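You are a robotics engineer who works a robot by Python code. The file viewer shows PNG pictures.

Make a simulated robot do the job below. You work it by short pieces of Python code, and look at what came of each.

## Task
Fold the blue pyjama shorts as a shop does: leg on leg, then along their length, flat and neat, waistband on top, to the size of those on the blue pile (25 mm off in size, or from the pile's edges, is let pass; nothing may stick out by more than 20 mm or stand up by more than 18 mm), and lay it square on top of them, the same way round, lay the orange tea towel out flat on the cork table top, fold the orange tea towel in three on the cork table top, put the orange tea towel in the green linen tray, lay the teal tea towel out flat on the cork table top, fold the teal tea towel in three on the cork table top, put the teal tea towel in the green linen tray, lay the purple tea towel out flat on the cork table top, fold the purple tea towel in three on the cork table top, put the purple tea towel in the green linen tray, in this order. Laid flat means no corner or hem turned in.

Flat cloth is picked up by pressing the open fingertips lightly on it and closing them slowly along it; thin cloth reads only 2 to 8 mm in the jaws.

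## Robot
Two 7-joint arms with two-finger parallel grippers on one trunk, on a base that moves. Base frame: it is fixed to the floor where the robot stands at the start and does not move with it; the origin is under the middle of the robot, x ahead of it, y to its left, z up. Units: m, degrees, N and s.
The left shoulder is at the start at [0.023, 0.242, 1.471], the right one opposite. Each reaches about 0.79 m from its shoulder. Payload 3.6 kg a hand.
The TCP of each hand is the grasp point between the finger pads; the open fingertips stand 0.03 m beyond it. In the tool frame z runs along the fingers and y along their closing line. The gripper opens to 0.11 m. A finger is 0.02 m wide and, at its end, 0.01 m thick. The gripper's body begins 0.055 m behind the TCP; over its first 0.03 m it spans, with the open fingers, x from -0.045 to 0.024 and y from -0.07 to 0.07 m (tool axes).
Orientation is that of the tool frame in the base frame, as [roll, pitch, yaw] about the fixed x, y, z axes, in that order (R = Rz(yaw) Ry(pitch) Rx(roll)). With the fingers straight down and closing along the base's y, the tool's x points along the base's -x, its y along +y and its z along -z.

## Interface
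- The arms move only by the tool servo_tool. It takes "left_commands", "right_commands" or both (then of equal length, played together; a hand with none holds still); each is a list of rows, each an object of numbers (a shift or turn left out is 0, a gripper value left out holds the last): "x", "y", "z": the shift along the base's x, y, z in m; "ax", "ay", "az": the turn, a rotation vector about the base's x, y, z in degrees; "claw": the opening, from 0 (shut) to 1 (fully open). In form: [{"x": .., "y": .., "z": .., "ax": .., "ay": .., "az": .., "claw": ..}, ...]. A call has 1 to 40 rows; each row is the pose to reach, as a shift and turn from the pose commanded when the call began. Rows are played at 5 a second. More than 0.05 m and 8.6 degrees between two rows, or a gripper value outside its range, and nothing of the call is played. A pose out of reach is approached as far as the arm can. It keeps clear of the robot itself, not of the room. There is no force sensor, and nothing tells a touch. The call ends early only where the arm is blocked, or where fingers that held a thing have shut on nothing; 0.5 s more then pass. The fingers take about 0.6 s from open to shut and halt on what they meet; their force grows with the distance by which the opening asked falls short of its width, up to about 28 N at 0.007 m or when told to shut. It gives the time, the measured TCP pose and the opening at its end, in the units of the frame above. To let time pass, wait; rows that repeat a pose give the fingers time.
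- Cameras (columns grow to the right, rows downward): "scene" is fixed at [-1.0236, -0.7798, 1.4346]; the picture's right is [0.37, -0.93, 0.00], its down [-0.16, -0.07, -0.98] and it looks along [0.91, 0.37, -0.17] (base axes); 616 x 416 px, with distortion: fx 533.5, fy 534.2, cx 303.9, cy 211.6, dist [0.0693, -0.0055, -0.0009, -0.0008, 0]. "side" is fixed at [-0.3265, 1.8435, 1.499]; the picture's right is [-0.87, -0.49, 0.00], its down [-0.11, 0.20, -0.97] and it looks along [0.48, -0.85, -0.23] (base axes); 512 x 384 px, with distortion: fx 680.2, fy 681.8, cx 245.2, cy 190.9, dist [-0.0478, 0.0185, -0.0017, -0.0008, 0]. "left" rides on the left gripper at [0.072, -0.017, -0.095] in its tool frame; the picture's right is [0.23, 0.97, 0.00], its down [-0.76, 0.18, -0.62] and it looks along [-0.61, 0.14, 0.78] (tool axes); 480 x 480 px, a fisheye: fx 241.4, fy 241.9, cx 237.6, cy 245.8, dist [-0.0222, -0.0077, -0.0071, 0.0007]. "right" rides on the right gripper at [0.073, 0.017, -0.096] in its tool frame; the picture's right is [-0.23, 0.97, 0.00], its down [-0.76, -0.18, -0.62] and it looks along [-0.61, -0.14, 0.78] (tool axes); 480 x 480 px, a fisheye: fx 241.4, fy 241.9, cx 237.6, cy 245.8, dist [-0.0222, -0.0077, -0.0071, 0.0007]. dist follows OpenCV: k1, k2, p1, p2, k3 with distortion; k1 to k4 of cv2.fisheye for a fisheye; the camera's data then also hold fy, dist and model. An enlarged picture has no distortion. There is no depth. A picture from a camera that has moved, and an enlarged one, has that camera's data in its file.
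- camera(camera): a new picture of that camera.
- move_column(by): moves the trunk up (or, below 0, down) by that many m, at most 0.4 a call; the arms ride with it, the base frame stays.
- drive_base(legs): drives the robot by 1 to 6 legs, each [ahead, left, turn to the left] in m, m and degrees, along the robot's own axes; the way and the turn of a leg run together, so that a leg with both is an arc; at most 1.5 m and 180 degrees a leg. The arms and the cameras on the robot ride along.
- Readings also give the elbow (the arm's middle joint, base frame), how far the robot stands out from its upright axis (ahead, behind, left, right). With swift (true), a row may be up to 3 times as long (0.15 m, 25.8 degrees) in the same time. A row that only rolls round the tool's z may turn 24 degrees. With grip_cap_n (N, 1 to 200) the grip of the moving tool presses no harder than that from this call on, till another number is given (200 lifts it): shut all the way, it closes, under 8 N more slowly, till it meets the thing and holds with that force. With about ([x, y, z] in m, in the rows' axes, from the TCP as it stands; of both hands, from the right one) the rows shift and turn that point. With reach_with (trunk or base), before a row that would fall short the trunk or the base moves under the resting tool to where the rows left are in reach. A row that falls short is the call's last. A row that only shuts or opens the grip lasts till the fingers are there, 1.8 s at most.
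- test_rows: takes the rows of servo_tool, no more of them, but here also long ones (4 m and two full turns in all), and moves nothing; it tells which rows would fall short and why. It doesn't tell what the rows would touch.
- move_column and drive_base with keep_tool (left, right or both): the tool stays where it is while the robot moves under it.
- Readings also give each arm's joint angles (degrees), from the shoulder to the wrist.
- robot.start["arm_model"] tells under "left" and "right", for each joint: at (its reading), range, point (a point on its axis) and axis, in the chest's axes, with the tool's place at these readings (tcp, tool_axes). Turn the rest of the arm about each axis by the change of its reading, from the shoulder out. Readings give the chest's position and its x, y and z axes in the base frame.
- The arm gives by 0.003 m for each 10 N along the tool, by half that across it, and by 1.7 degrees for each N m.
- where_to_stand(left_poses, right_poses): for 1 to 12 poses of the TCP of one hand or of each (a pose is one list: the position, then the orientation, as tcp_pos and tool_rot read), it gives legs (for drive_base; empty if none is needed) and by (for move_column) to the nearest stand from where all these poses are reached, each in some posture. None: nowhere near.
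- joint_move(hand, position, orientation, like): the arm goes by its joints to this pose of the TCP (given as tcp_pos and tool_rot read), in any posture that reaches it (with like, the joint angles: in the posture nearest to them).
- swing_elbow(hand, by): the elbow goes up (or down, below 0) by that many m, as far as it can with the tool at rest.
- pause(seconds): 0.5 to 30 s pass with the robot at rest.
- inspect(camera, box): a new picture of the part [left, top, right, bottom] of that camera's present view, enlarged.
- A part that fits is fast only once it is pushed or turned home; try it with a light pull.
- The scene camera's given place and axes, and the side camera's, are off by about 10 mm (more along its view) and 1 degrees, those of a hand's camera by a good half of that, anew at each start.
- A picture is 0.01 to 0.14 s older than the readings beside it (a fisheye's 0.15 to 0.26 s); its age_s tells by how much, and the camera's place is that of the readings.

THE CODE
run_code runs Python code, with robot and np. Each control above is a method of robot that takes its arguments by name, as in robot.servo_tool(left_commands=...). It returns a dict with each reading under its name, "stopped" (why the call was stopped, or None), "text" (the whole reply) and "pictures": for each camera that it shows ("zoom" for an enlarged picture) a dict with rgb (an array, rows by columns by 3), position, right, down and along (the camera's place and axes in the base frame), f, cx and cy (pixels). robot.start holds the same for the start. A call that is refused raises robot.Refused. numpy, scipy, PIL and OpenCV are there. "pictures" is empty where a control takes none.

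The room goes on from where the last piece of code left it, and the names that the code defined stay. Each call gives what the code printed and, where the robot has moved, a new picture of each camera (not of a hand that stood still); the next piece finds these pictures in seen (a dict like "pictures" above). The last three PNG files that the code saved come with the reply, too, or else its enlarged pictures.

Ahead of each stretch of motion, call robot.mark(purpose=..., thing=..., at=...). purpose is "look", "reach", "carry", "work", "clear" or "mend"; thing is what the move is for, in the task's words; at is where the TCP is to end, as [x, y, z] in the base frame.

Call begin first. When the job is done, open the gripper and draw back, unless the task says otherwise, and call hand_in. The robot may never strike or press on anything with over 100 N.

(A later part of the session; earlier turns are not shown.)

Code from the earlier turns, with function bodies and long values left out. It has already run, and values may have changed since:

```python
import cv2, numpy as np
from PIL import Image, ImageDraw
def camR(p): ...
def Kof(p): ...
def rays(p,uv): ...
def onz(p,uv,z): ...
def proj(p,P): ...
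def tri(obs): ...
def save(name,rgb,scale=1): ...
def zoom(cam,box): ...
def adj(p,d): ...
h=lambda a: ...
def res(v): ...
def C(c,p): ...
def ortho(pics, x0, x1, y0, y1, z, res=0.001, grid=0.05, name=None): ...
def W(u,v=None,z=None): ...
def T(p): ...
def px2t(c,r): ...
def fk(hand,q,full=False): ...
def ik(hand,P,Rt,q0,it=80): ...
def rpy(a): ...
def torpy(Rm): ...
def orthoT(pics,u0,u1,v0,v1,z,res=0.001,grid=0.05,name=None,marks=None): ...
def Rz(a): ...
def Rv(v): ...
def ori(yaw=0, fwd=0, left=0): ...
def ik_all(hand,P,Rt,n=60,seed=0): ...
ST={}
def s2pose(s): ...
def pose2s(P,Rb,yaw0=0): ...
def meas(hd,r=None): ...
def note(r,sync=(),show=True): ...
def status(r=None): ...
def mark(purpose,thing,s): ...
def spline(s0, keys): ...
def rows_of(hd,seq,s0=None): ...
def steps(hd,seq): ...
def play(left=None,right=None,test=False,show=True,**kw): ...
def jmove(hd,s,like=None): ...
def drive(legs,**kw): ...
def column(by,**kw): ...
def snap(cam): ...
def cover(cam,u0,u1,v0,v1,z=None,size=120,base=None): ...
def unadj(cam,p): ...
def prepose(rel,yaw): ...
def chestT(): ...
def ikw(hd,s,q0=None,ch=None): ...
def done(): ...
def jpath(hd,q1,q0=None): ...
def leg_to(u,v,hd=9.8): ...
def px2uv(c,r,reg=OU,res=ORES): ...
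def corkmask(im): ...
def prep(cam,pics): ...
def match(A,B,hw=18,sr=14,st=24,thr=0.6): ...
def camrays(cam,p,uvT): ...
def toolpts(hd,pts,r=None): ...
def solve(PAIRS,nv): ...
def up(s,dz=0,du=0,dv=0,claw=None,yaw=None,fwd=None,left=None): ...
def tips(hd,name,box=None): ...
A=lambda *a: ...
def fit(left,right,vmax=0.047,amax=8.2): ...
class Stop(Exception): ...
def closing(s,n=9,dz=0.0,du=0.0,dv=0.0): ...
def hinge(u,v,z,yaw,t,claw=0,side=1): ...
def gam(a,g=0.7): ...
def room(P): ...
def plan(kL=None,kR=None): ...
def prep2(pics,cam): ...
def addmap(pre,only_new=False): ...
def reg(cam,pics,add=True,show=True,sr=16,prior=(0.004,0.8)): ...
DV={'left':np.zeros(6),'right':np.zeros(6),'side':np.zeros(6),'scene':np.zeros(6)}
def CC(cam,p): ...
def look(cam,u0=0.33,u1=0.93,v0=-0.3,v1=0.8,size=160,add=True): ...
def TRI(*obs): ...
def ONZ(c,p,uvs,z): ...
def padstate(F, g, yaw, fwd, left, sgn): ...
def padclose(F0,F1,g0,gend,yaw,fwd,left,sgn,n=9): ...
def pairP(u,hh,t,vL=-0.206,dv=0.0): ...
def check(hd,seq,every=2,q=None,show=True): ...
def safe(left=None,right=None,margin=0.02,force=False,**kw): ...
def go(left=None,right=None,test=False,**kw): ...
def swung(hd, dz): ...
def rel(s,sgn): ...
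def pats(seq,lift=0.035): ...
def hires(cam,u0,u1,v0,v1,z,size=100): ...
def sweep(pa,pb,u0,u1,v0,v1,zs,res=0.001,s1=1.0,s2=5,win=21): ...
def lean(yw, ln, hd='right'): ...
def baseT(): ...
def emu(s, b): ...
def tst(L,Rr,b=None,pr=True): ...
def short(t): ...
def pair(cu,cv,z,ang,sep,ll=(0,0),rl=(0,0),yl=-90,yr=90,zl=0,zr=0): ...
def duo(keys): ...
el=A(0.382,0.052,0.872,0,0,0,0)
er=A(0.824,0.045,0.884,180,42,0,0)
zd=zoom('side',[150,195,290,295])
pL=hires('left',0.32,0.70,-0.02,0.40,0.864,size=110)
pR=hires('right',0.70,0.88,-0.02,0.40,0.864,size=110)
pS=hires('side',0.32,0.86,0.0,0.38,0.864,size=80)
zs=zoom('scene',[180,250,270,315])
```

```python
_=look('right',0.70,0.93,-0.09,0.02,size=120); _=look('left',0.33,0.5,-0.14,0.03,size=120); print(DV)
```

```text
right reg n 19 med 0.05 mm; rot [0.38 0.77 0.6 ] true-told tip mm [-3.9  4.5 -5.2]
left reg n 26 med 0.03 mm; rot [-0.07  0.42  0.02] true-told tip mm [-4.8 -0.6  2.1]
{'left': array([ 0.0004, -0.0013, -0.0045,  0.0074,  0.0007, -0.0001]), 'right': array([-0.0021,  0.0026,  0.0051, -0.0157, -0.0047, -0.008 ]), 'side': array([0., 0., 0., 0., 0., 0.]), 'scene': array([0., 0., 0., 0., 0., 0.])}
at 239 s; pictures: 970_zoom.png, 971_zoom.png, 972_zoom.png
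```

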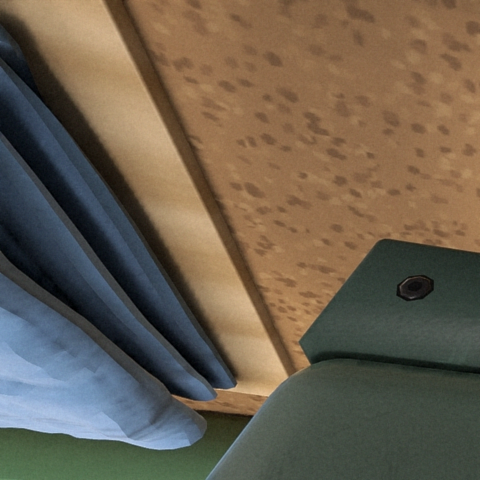

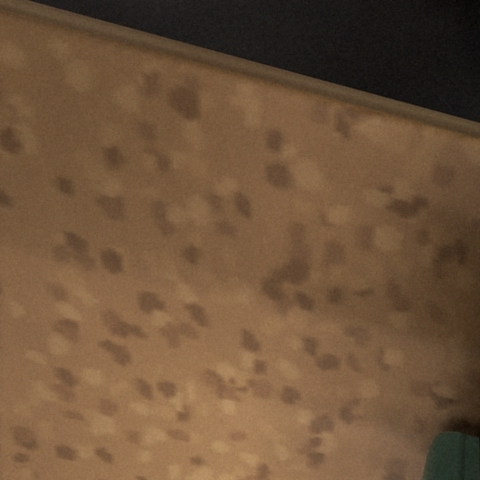

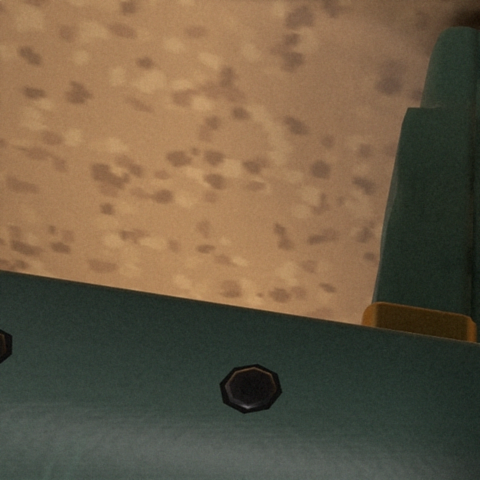

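```python
def zc(hd,u,lam,dz=None):
    # told tip height at which the finger touches the bare table
    if dz is None: dz=0.0025 if hd=='left' else float(np.interp(u,[0.5,0.82],[-0.0008,-0.0052]))
    l=np.radians(abs(lam)); return 0.860-dz+0.0037*np.cos(l)+0.01*np.sin(l)
def pl_(u,vf,g,lam,h):  # right hand, yaw 180, +v finger's inner face at true vf
    return A(u+0.004,vf-g/2-0.004,zc('right',u,lam)+h,180,lam,0,g/0.11)
keys=[(6,pl_(0.66,0.10,0.08,15,0.05)),(4,pl_(0.595,0.098,0.08,2,0.012)),(2,pl_(0.59,0.09,0.078,2,0.003)),
      (4,pl_(0.60,0.03,0.04,3,0.003)),(5,pl_(0.69,0.028,0.04,15,0.003))]
mark('mend','orange tea towel',keys[-1][1])
t=go(None,keys+[(6,pl_(0.81,0.025,0.04,38,0.003))],test=True)
```

```text
right rows 27 max step [0.029 5.179]
every row is in reach
at 239 s; pictures: scene, side
```

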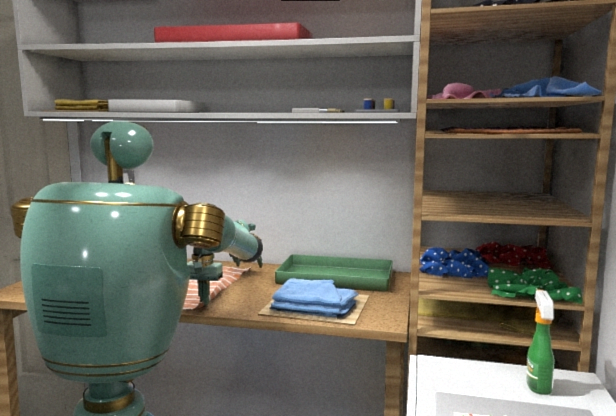

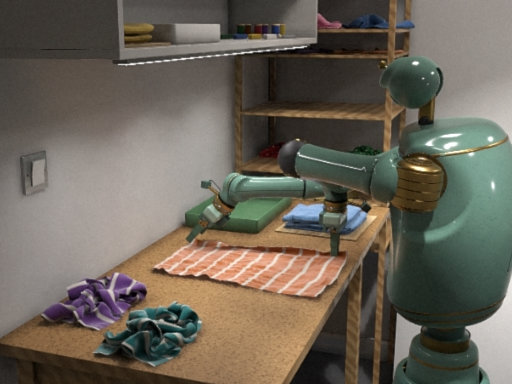

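```python
r=go(None,keys)
zd=zoom('side',[160,200,320,290]); save('a.png',zd['rgb'],2)
zs=zoom('scene',[180,250,270,315]); save('c.png',zs['rgb'],2)
```

```text
every row is in reach
right rows 21 max step [0.029 5.179]
left tip [0.3825 0.0516 0.8721] ang [ 0.1  0.1 -0.3] gap 0.002 err [ 0.0005 -0.0004  0.0001] q [ 105  -15 -111   92  118  -80  128] elb [0.42 0.32 1.2 ]
right tip [0.6938 0.004  0.8734] ang [180.1  14.9   0.2] gap 0.0404 err [-0.0002 -0.      0.0008] q [  66   19  -46   72   78 -114 -109] elb [ 0.39 -0.14  1.03]
t 243.3 chest [0.108 0.183 1.181] base [0.0197, 0.1861, 10.0]
at 243 s; pictures: scene, right, side, a.png, c.png
```

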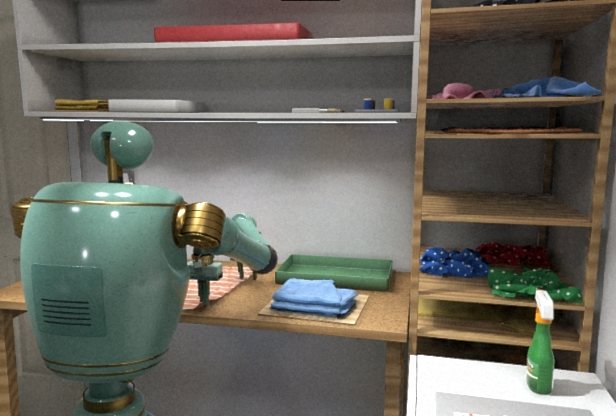

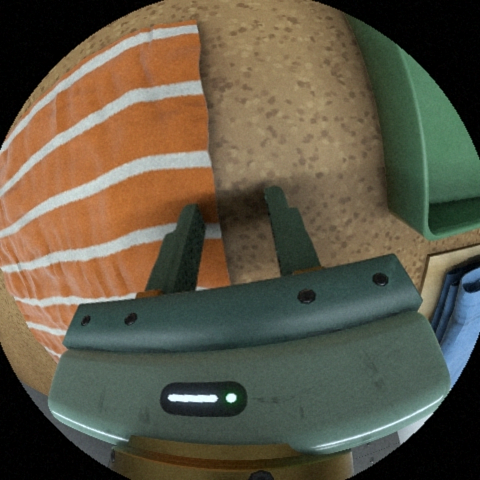

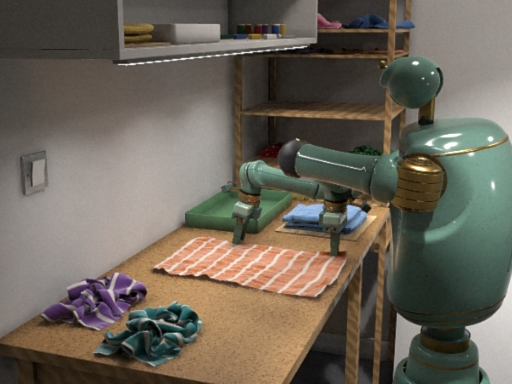

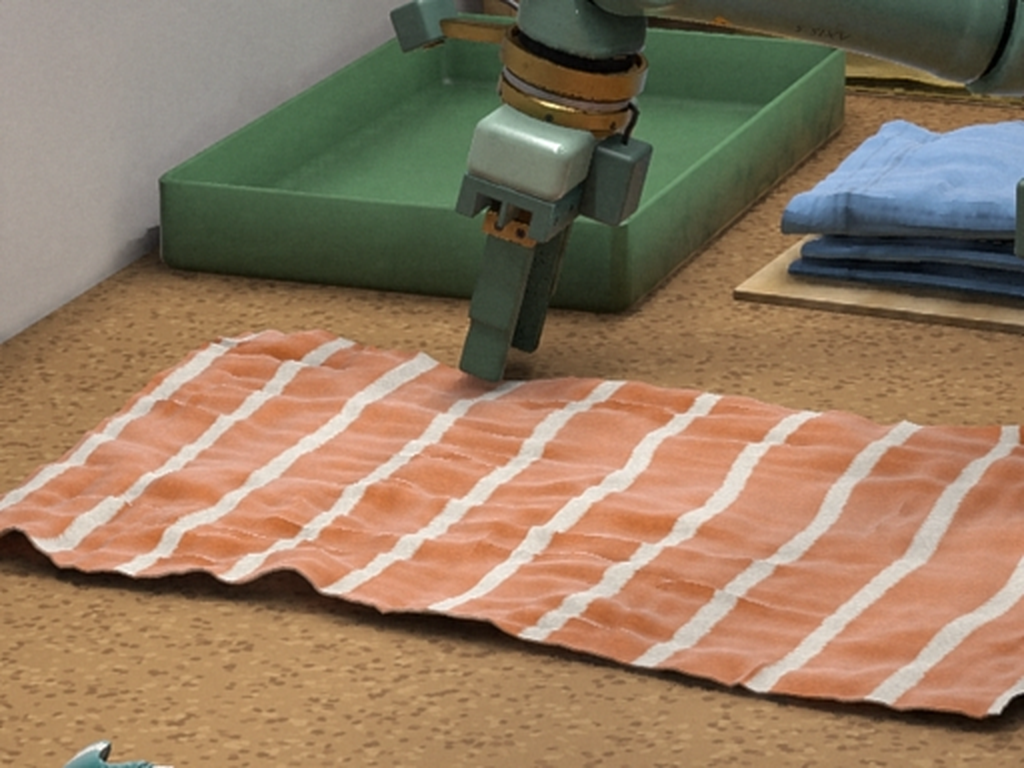

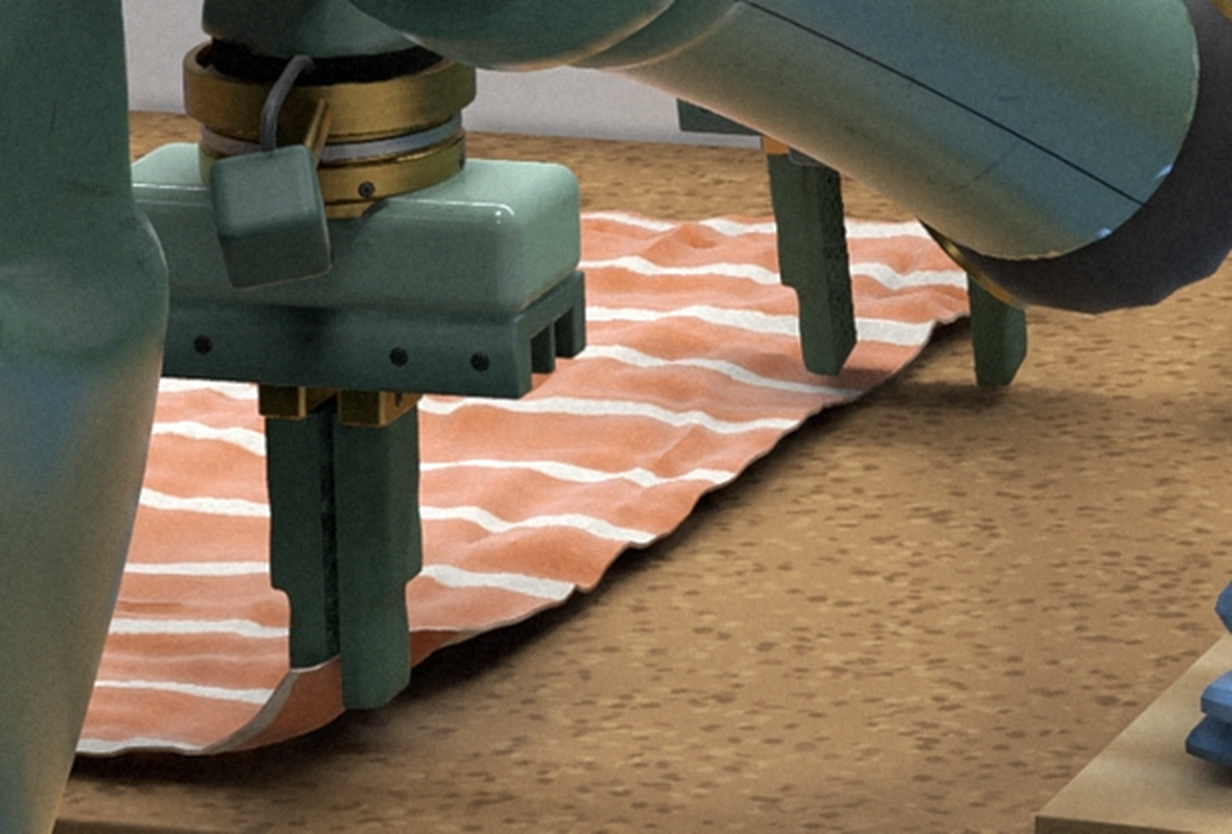

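```python
hl=A(0.385,0.33,0.98,-90,0,0,0.42); hr=A(0.385,0.035,0.98,90,0,0,0.42)
mark('clear','orange tea towel',hl)
L=[(3,up(ST['left'],-0.003,0,-0.012,claw=0.3)),(3,A(0.385,0.045,0.91,-3,0,0,0.42)),(6,A(0.39,0.22,0.975,-45,0,0,0.42)),(7,hl)]
Rr=[(3,up(ST['right'],0.03,0,0)),(3,A(0.66,0.0,0.95,168,12,0,0.42)),(6,A(0.54,0.01,0.985,130,4,0,0.42)),(7,hr)]
t=go(L,Rr,test=True)
```

```text
left rows 20 max step [0.034 7.886]
right rows 20 max step [0.027 7.049]
every row is in reach
at 243 s; pictures: scene, side
```

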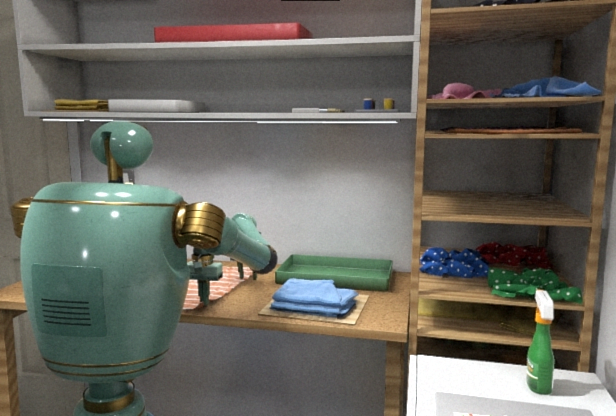

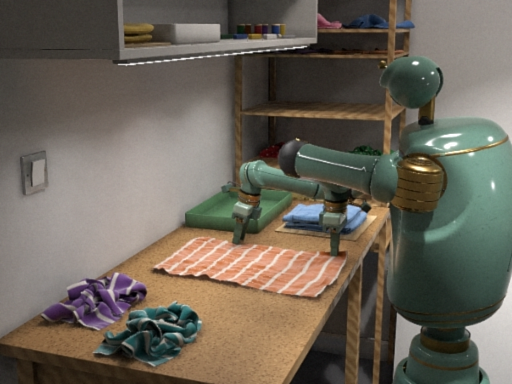

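```python
r=go(L,Rr)
pS=hires('side',0.32,0.86,-0.03,0.38,0.864,size=80)
orthoT(pS,0.30,0.88,-0.06,0.42,0.863,res=0.0007,grid=0.05,name='b.png')
zd=zoom('side',[145,205,365,315]); save('a.png',zd['rgb'],2)
```

```text
every row is in reach
left rows 20 max step [0.034 7.886]
right rows 20 max step [0.027 7.049]
left tip [0.3851 0.3302 0.9795] ang [-90.    0.   -0.2] gap 0.047 err [ 0.0001  0.0002 -0.0005] q [ 104   44  -90  137  130 -109   38] elb [0.37 0.62 1.2 ]
right tip [0.3849 0.0344 0.9804] ang [90.   0.   0.2] gap 0.0444 err [-0.0001 -0.0006  0.0004] q [  95   44  -81  137  133 -118   44] elb [ 0.37 -0.25  1.17]
t 247.8 chest [0.108 0.183 1.18 ] base [0.0197, 0.186, 10.0]
at 248 s; pictures: scene, right, left, side, b.png, a.png
```

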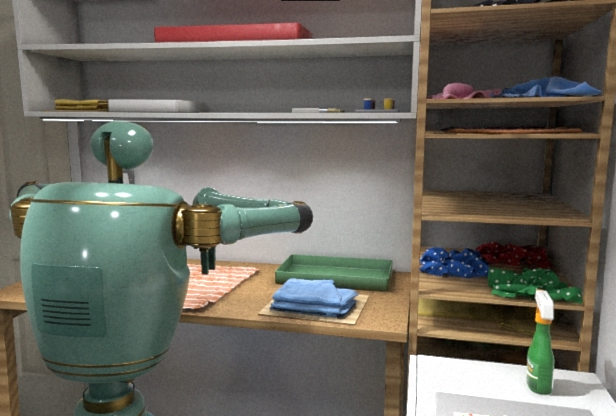

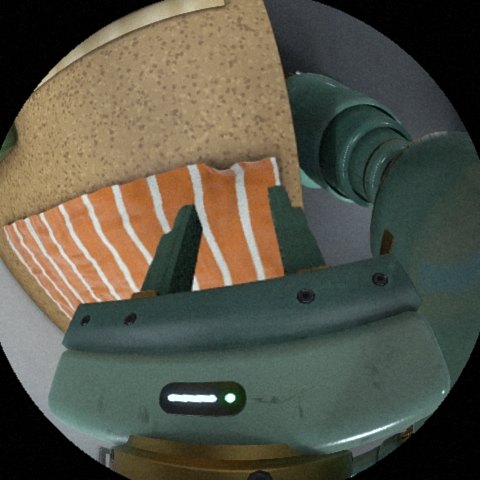

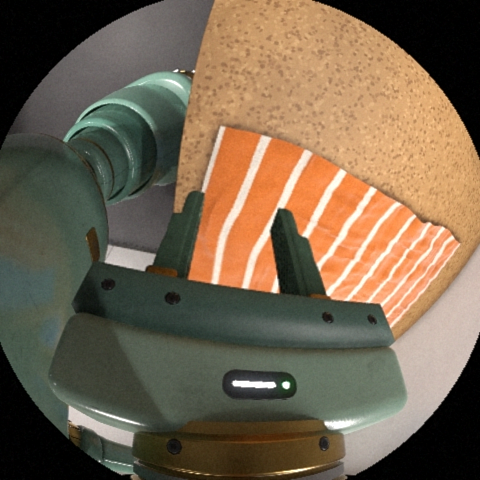

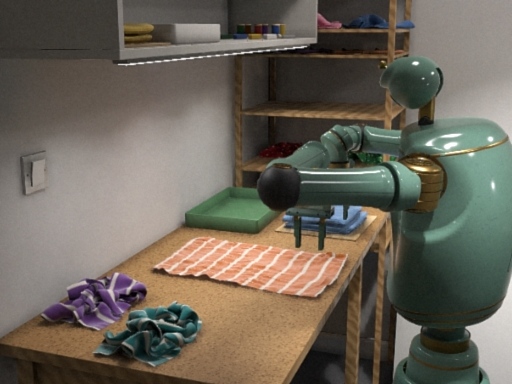

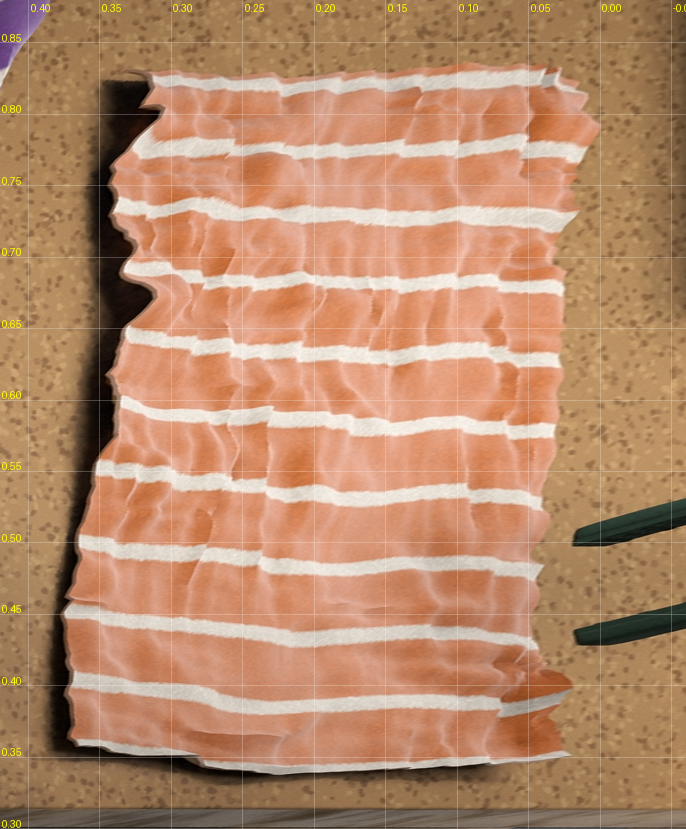

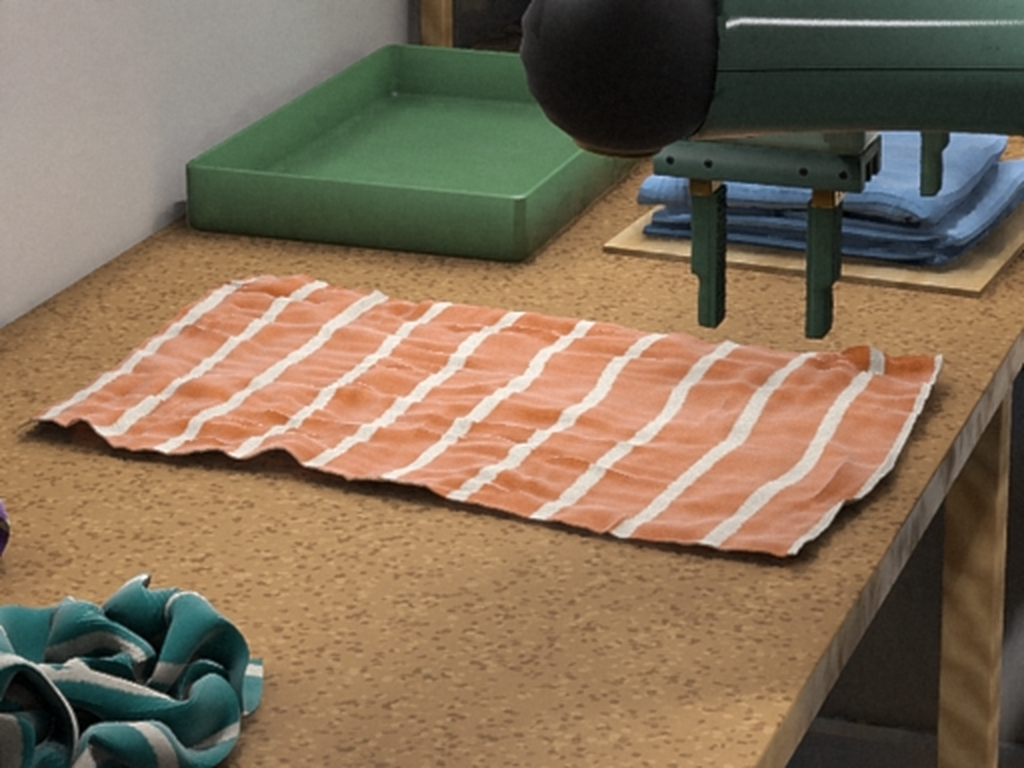

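```python
pL=look('left',0.32,0.88,0.17,0.47,size=120); pR=look('right',0.32,0.88,-0.1,0.2,size=120)
a=orthoT(pL,0.30,0.88,0.18,0.42,0.863,res=0.0007,grid=0.05,name='a.png')
b=orthoT(pR,0.30,0.88,-0.06,0.18,0.863,res=0.0007,grid=0.05,name='b.png')
Image.fromarray(np.hstack([np.array(Image.open('a.png')),np.array(Image.open('b.png'))])).save('a.png')
zs=zoom('scene',[180,255,270,320]); save('b.png',zs['rgb'],2)
z3=zoom('side',[300,235,360,280]); save('c.png',z3['rgb'],2)
```

```text
left reg n 218 med 0.06 mm; rot [-0.02  0.28  0.26] true-told tip mm [-4.1 -1.5  2.2]
right reg n 144 med 0.13 mm; rot [0.14 0.17 0.28] true-told tip mm [-2.2 -0.3  0.3]
at 248 s; pictures: a.png, b.png, c.png
```

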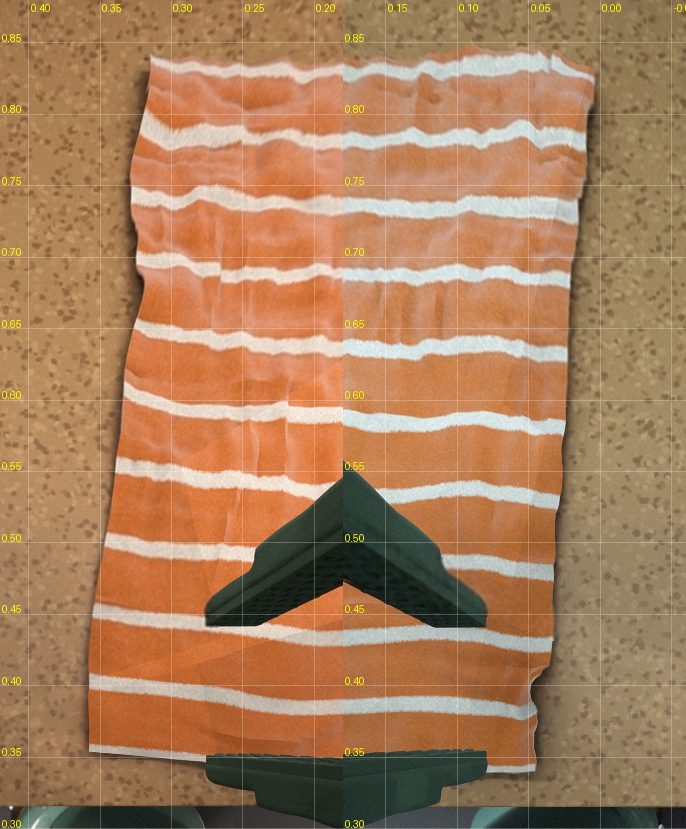

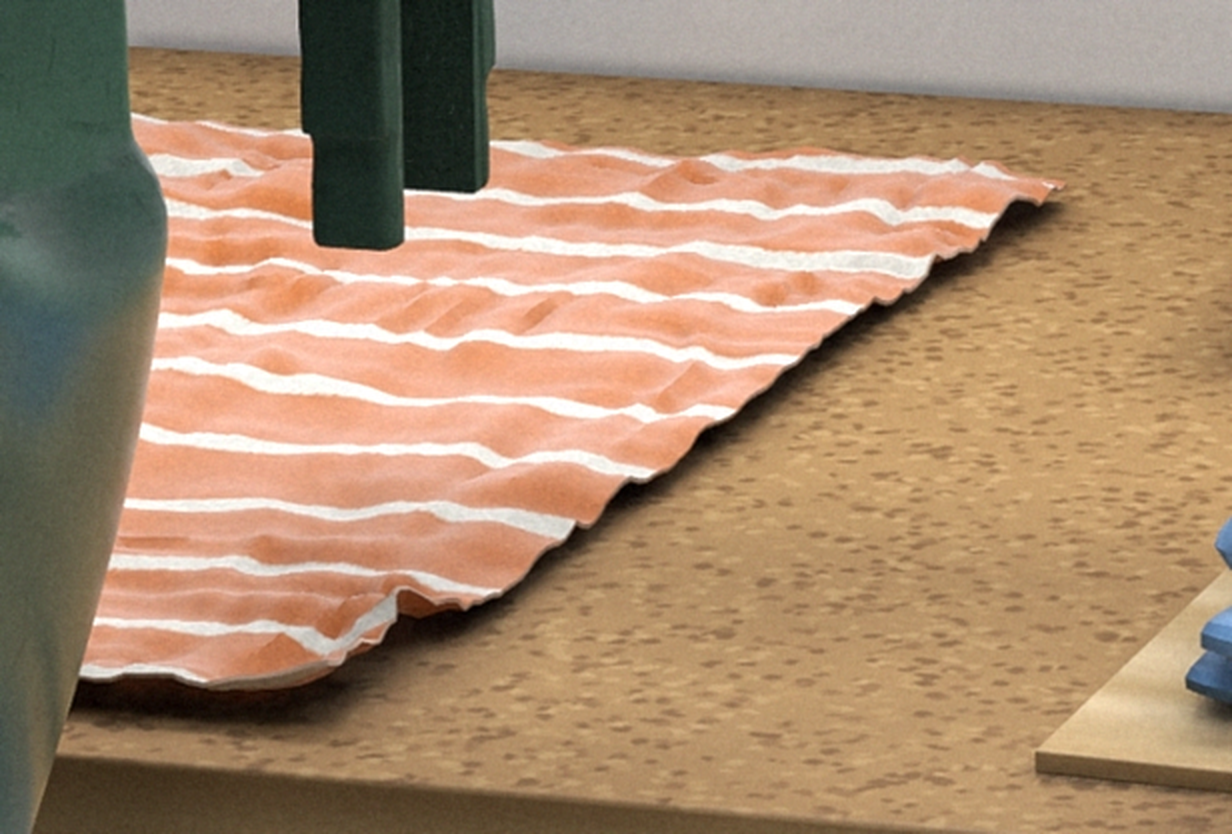

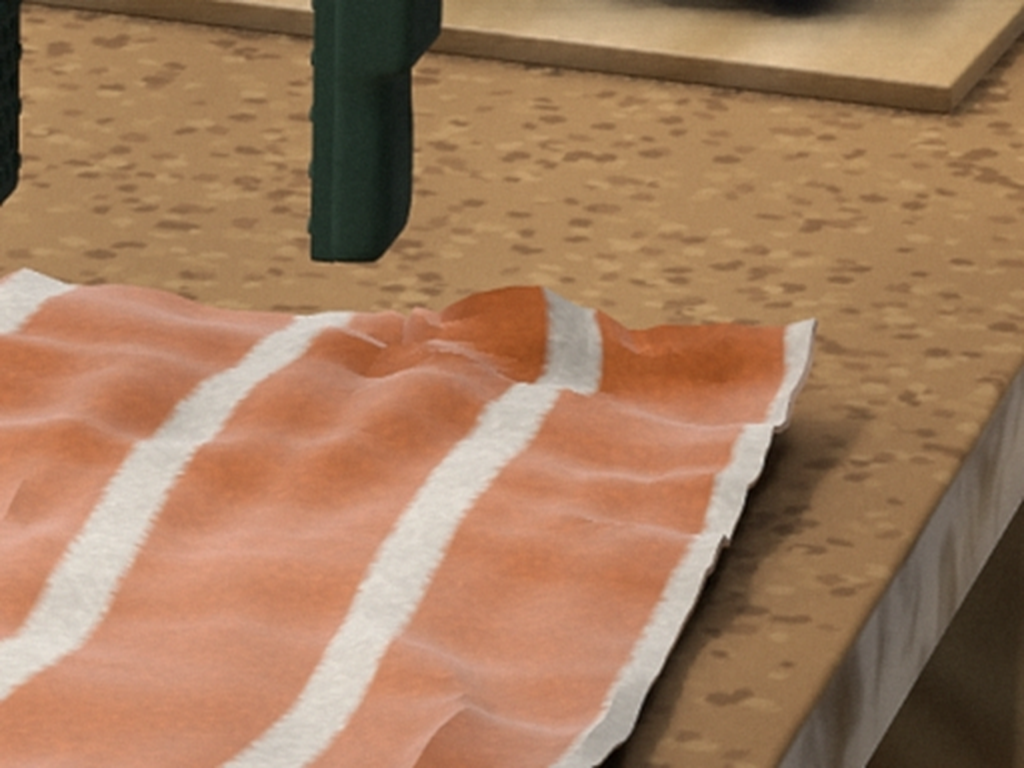

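```python
gl=A(0.370,0.3475,0.860,-94,2,0,0.31); gr=A(0.354,0.0545,0.862,87,2,0,0.31)
for h,u,fw in ((0.12,0.36,0),(0.15,0.365,0),(0.15,0.375,8),(0.18,0.38,10),(0.2,0.39,15)):
    L=[gl,A(u+0.005,0.345,0.86+h,-92,fw,0,0)]; Rr=[gr,A(u-0.005,0.052,0.86+h,88,fw,0,0)]
    print(h,u,fw,short(tst(L,Rr,None,False)))
for u,fw in ((0.60,-10),(0.60,-20),(0.60,-30)):
    L=[A(0.45,0.34,0.98,-92,0,0,0),A(u,0.335,0.88,-92,fw,0,0)]; Rr=[A(0.45,0.05,0.98,88,0,0,0),A(u,0.042,0.88,88,fw,0,0)]
    print(u,fw,short(tst(L,Rr,None,False)))
for u in (0.70,0.715,0.73):
    L=[A(0.45,0.34,0.98,-92,0,0,0),A(u,0.32,0.862,-92,0,0,0)]; Rr=[A(0.45,0.05,0.98,88,0,0,0),A(u,0.03,0.865,88,0,0,0)]
    print(u,short(tst(L,Rr,None,False)))
```

```text
0.12 0.36 0 OK
0.15 0.365 0 OK
0.15 0.375 8 left hand would fall short: row 2 (row 2: joint 4 at its end (1 is at the shoulder); short by 0.05 m and 2.0 degrees; another posture of the arm reaches the last pose; wi
0.18 0.38 10 left hand would fall short: row 2 (row 2: joint 4 at its end (1 is at the shoulder); short by 0.09 m and 4.0 degrees; another posture of the arm reaches the last pose; wi
0.2 0.39 15 left hand would fall short: row 2 (row 2: joint 4 at its end (1 is at the shoulder); short by 0.125 m and 9.0 degrees; another posture of the arm reaches the last pose; w
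0.6 -10 OK
0.6 -20 OK
0.6 -30 OK
0.7 OK
0.715 OK
0.73 left hand would fall short: row 2 (row 2: the arm is stretched; short by 0.017 m and 0.0 degrees; the last pose is in reach with the trunk moved by -0.15 m; with reach_wi
at 248 s; pictures: scene, side
```

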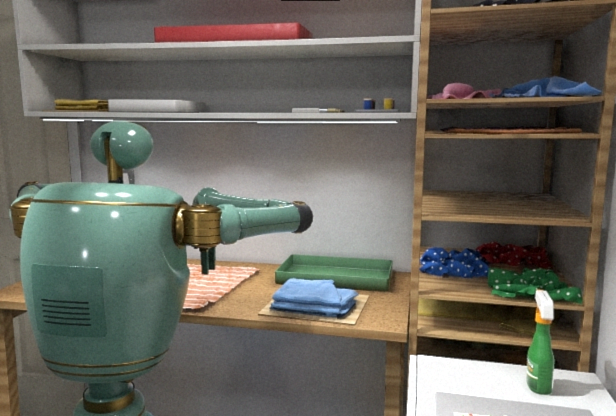

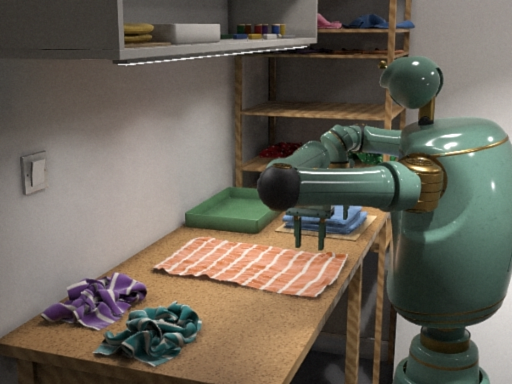

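```python
for h,u,fw in ((0.19,0.37,0),(0.22,0.38,0),(0.24,0.39,0),(0.24,0.41,5)):
    L=[gl,A(u+0.005,0.345,0.86+h,-92,fw,0,0)]; Rr=[gr,A(u-0.005,0.052,0.86+h,88,fw,0,0)]
    print(h,u,fw,short(tst(L,Rr,None,False)))
mark('reach','orange tea towel',gl)
r=go([(5,up(gl,0.025,-0.001)),(4,gl)],[(5,up(gr,0.025,-0.001)),(4,gr)])
tips('left','a.png'); tips('right','b.png')
```

```text
0.19 0.37 0 OK
0.22 0.38 0 OK
0.24 0.39 0 OK
0.24 0.41 5 OK
every row is in reach
left rows 9 max step [0.024 1.165]
right rows 9 max step [0.024 0.939]
left tip [0.3701 0.3478 0.8608] ang [-94.1   2.1   0.1] gap 0.035 err [0.0001 0.0003 0.0008] q [  83   47  -97  139  100 -104   32] elb [0.35 0.63 1.11]
right tip [0.3535 0.0544 0.8634] ang [87.2  1.9  0. ] gap 0.0342 err [-0.0005 -0.0001  0.0014] q [  75   40  -90  140  104 -116   50] elb [ 0.37 -0.23  1.07]
t 249.9 chest [0.108 0.183 1.181] base [0.0197, 0.1861, 10.0]
at 250 s; pictures: scene, right, left, side, a.png, b.png
```

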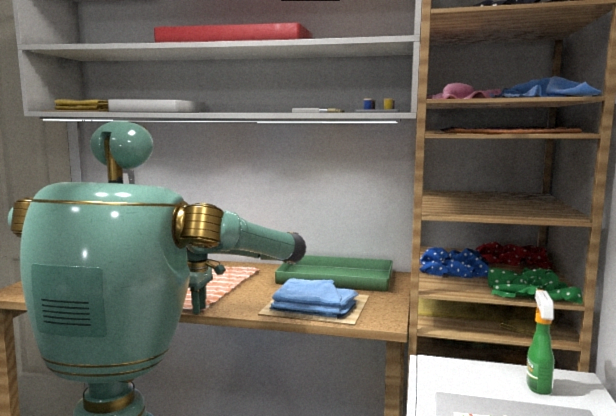

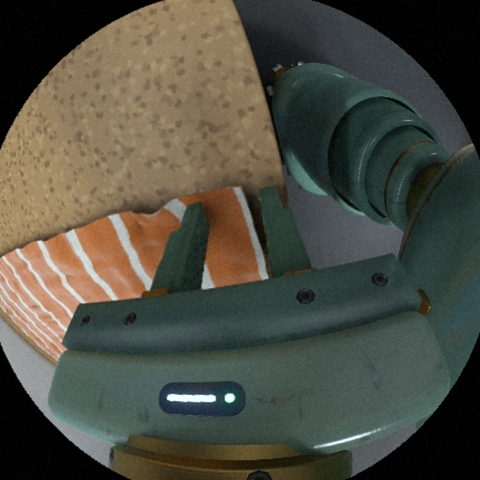

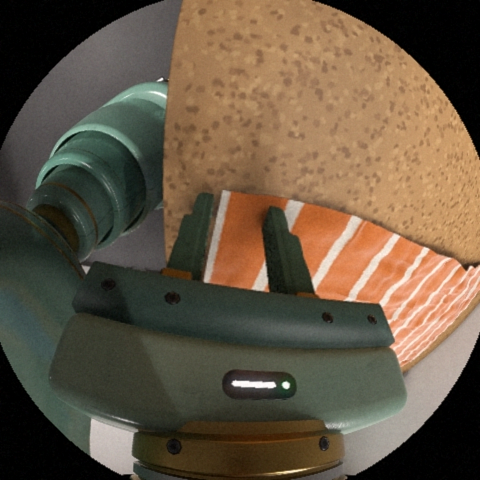

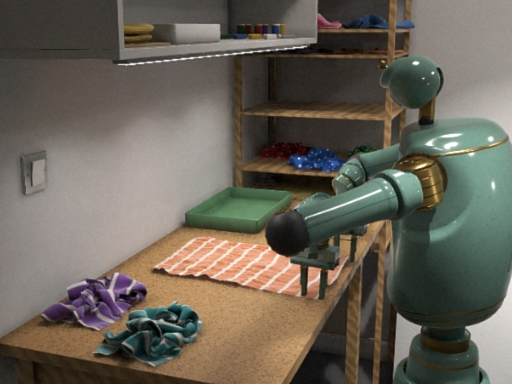

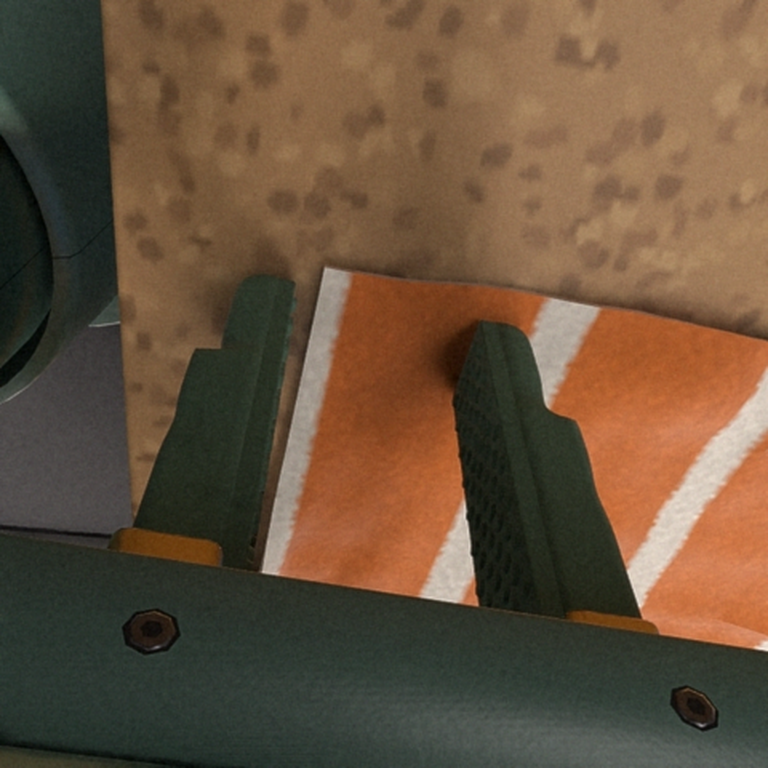

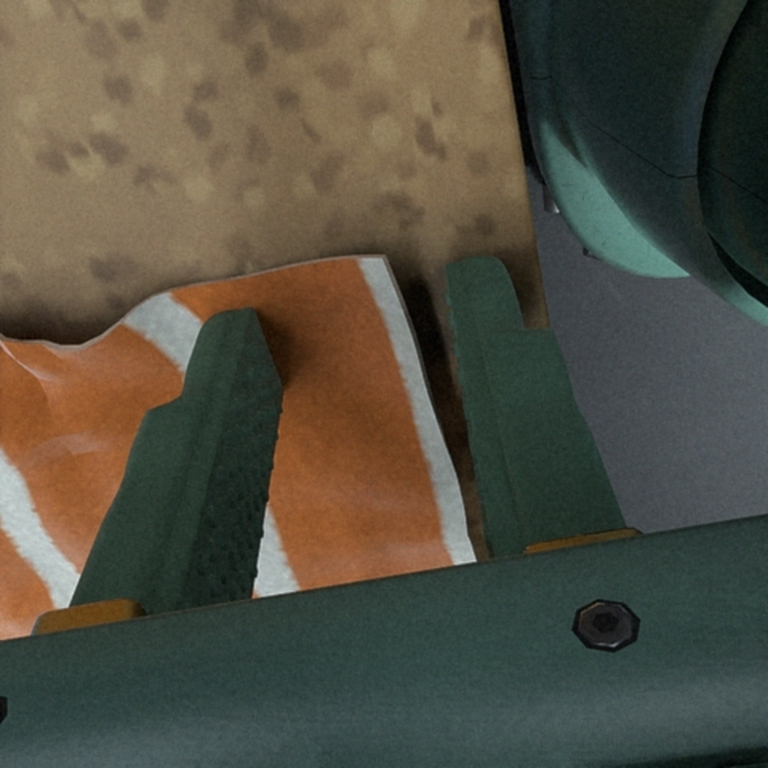

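```python
def shut(s,n=4,dz=-0.0012,du=0.0,dv=0.0):
    s=np.array(s,float); out=[up(s,dz,0,0,claw=s[6]-0.03)]
    for i in range(1,n+1):
        f=i/n; out.append(up(s,dz,du*f,dv*f,claw=(s[6]-0.03)*(1-f)+0.1*f))
    out.append(up(s,dz,du,dv,claw=0)); return np.array(out)
r=safe(shut(ST['left'],3,du=-0.003),shut(ST['right'],3,du=0.002))
tips('left','a.png'); tips('right','b.png')
z3=zoom('side',[280,255,350,307]); save('c.png',z3['rgb'],2)
```

```text
every row is in reach
left rows 5 max step [0.001 0.   ]
right rows 5 max step [0.001 0.   ]
left tip [0.3674 0.3469 0.8609] ang [-94.1   2.4  -0.1] gap 0.0028 err [ 0.0004 -0.0006  0.0021] q [  83   47  -97  140   99 -104   33] elb [0.35 0.63 1.11]
right tip [0.3545 0.0546 0.864 ] ang [87.3  2.1 -0.1] gap 0.0068 err [-0.0015  0.0001  0.0032] q [  76   40  -90  140  104 -116   50] elb [ 0.37 -0.23  1.08]
t 255.8 chest [0.108 0.183 1.181] base [0.0197, 0.1861, 10.0]
at 256 s; pictures: scene, right, left, side, a.png, b.png, c.png
```

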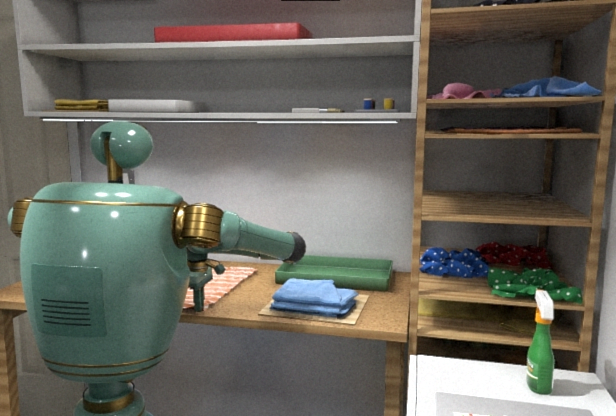

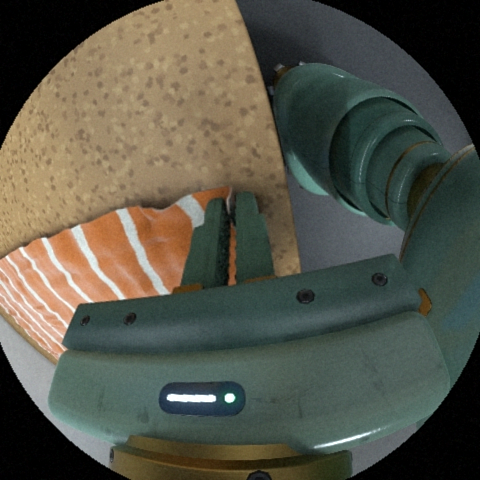

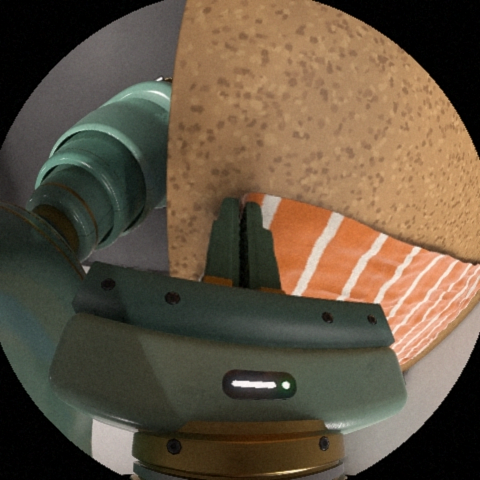

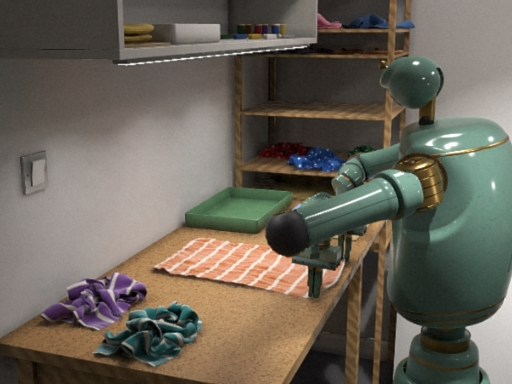

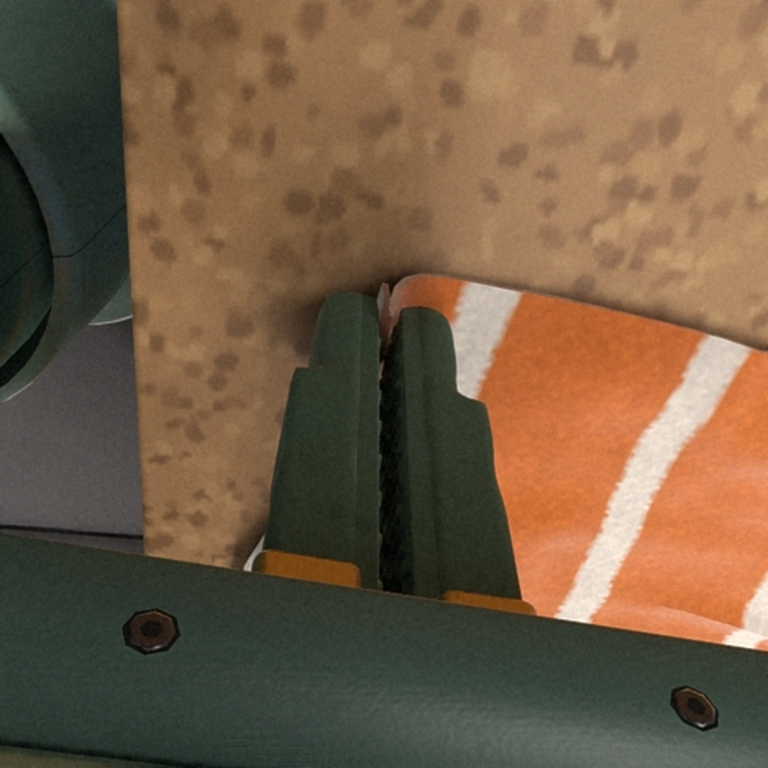

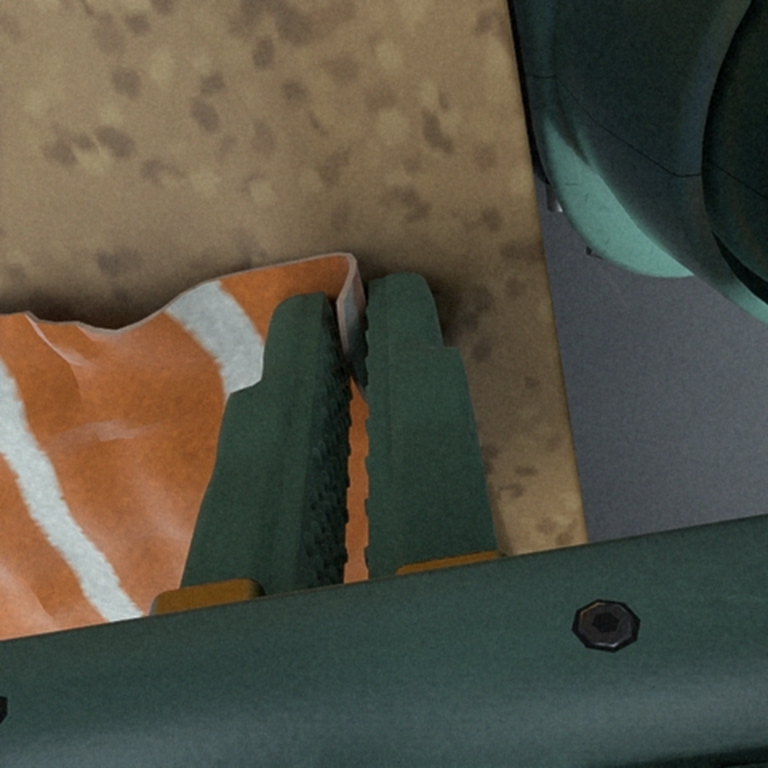

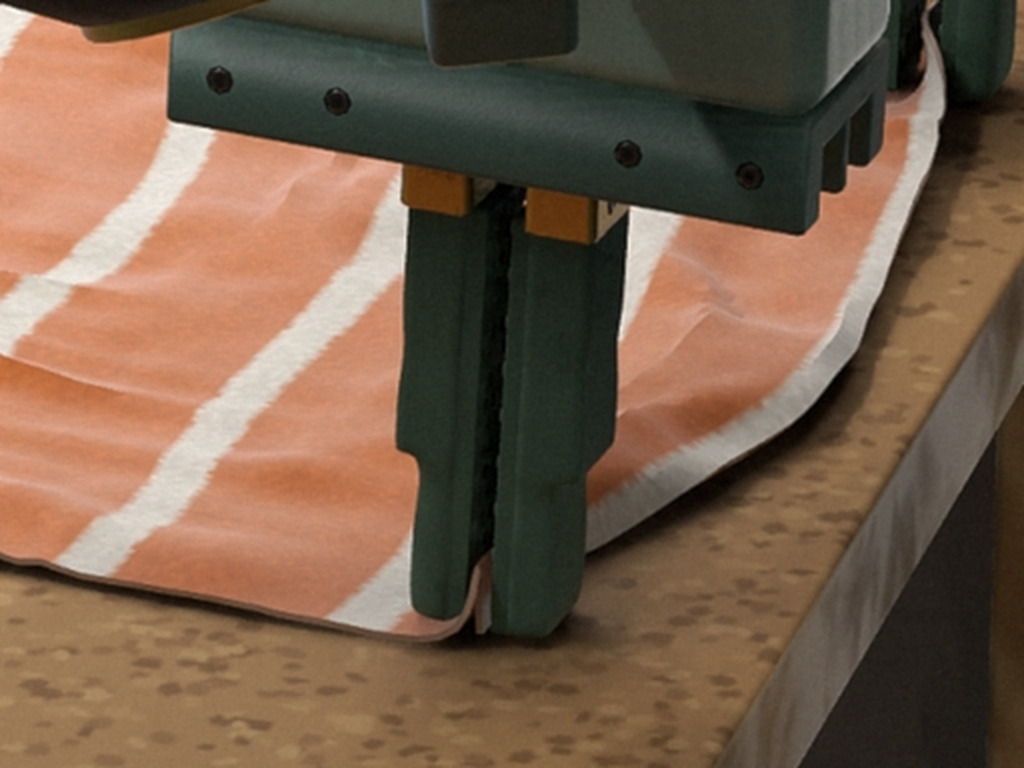

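```python
l1=A(0.378,0.345,1.085,-94,0,0,0); r1=A(0.362,0.050,1.087,87,0,0,0)
mark('work','orange tea towel',l1)
r=go([(3,A(0.365,0.348,0.90,-94,1,0,0)),(8,l1)],[(3,A(0.351,0.0535,0.902,87,1,0,0)),(8,r1)])
pL=look('left',0.40,0.88,0.17,0.47,size=120); pR=look('right',0.40,0.88,-0.1,0.2,size=120)
def both(pL,pR,u0,u1,v0,v1,z,vm=None,res=0.0007,name='a.png',marks=None):
    vm=(v0+v1)/2 if vm is None else vm
    orthoT(pL,u0,u1,vm,v1,z,res=res,grid=0.05,name='t1.png',marks=marks); orthoT(pR,u0,u1,v0,vm,z,res=res,grid=0.05,name='t2.png',marks=marks)
    im=np.hstack([np.array(Image.open('t1.png')),np.array(Image.open('t2.png'))]); import os; os.remove('t1.png'); os.remove('t2.png'); Image.fromarray(im).save(name)
both(pL,pR,0.32,0.88,-0.06,0.42,0.863)
zd=zoom('side',[165,170,385,320]); save('b.png',zd['rgb'],2)
```

```text
every row is in reach
left rows 11 max step [0.029 0.395]
right rows 11 max step [0.029 0.395]
left tip [0.3779 0.3448 1.085 ] ang [-94.   -0.1  -0.2] gap 0.0028 err [-0.0001 -0.0002  0.    ] q [ 121   46  -85  133  155 -116   33] elb [0.34 0.63 1.27]
right tip [0.3616 0.0486 1.087 ] ang [87.3  0.3 -0.2] gap 0.002 err [-0.0004 -0.0014  0.    ] q [ 115   40  -77  134  157 -121   52] elb [ 0.37 -0.24  1.26]
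t 259.2 chest [0.108 0.183 1.18 ] base [0.0197, 0.1861, 10.0]
left reg n 328 med 0.06 mm; rot [ 0.05  0.23 -0.04] true-told tip mm [-3.4 -1.3  1.8]
right reg n 258 med 0.12 mm; rot [0.11 0.24 0.26] true-told tip mm [-2.4 -0.7 -0. ]
at 259 s; pictures: scene, right, left, side, a.png, b.png
```

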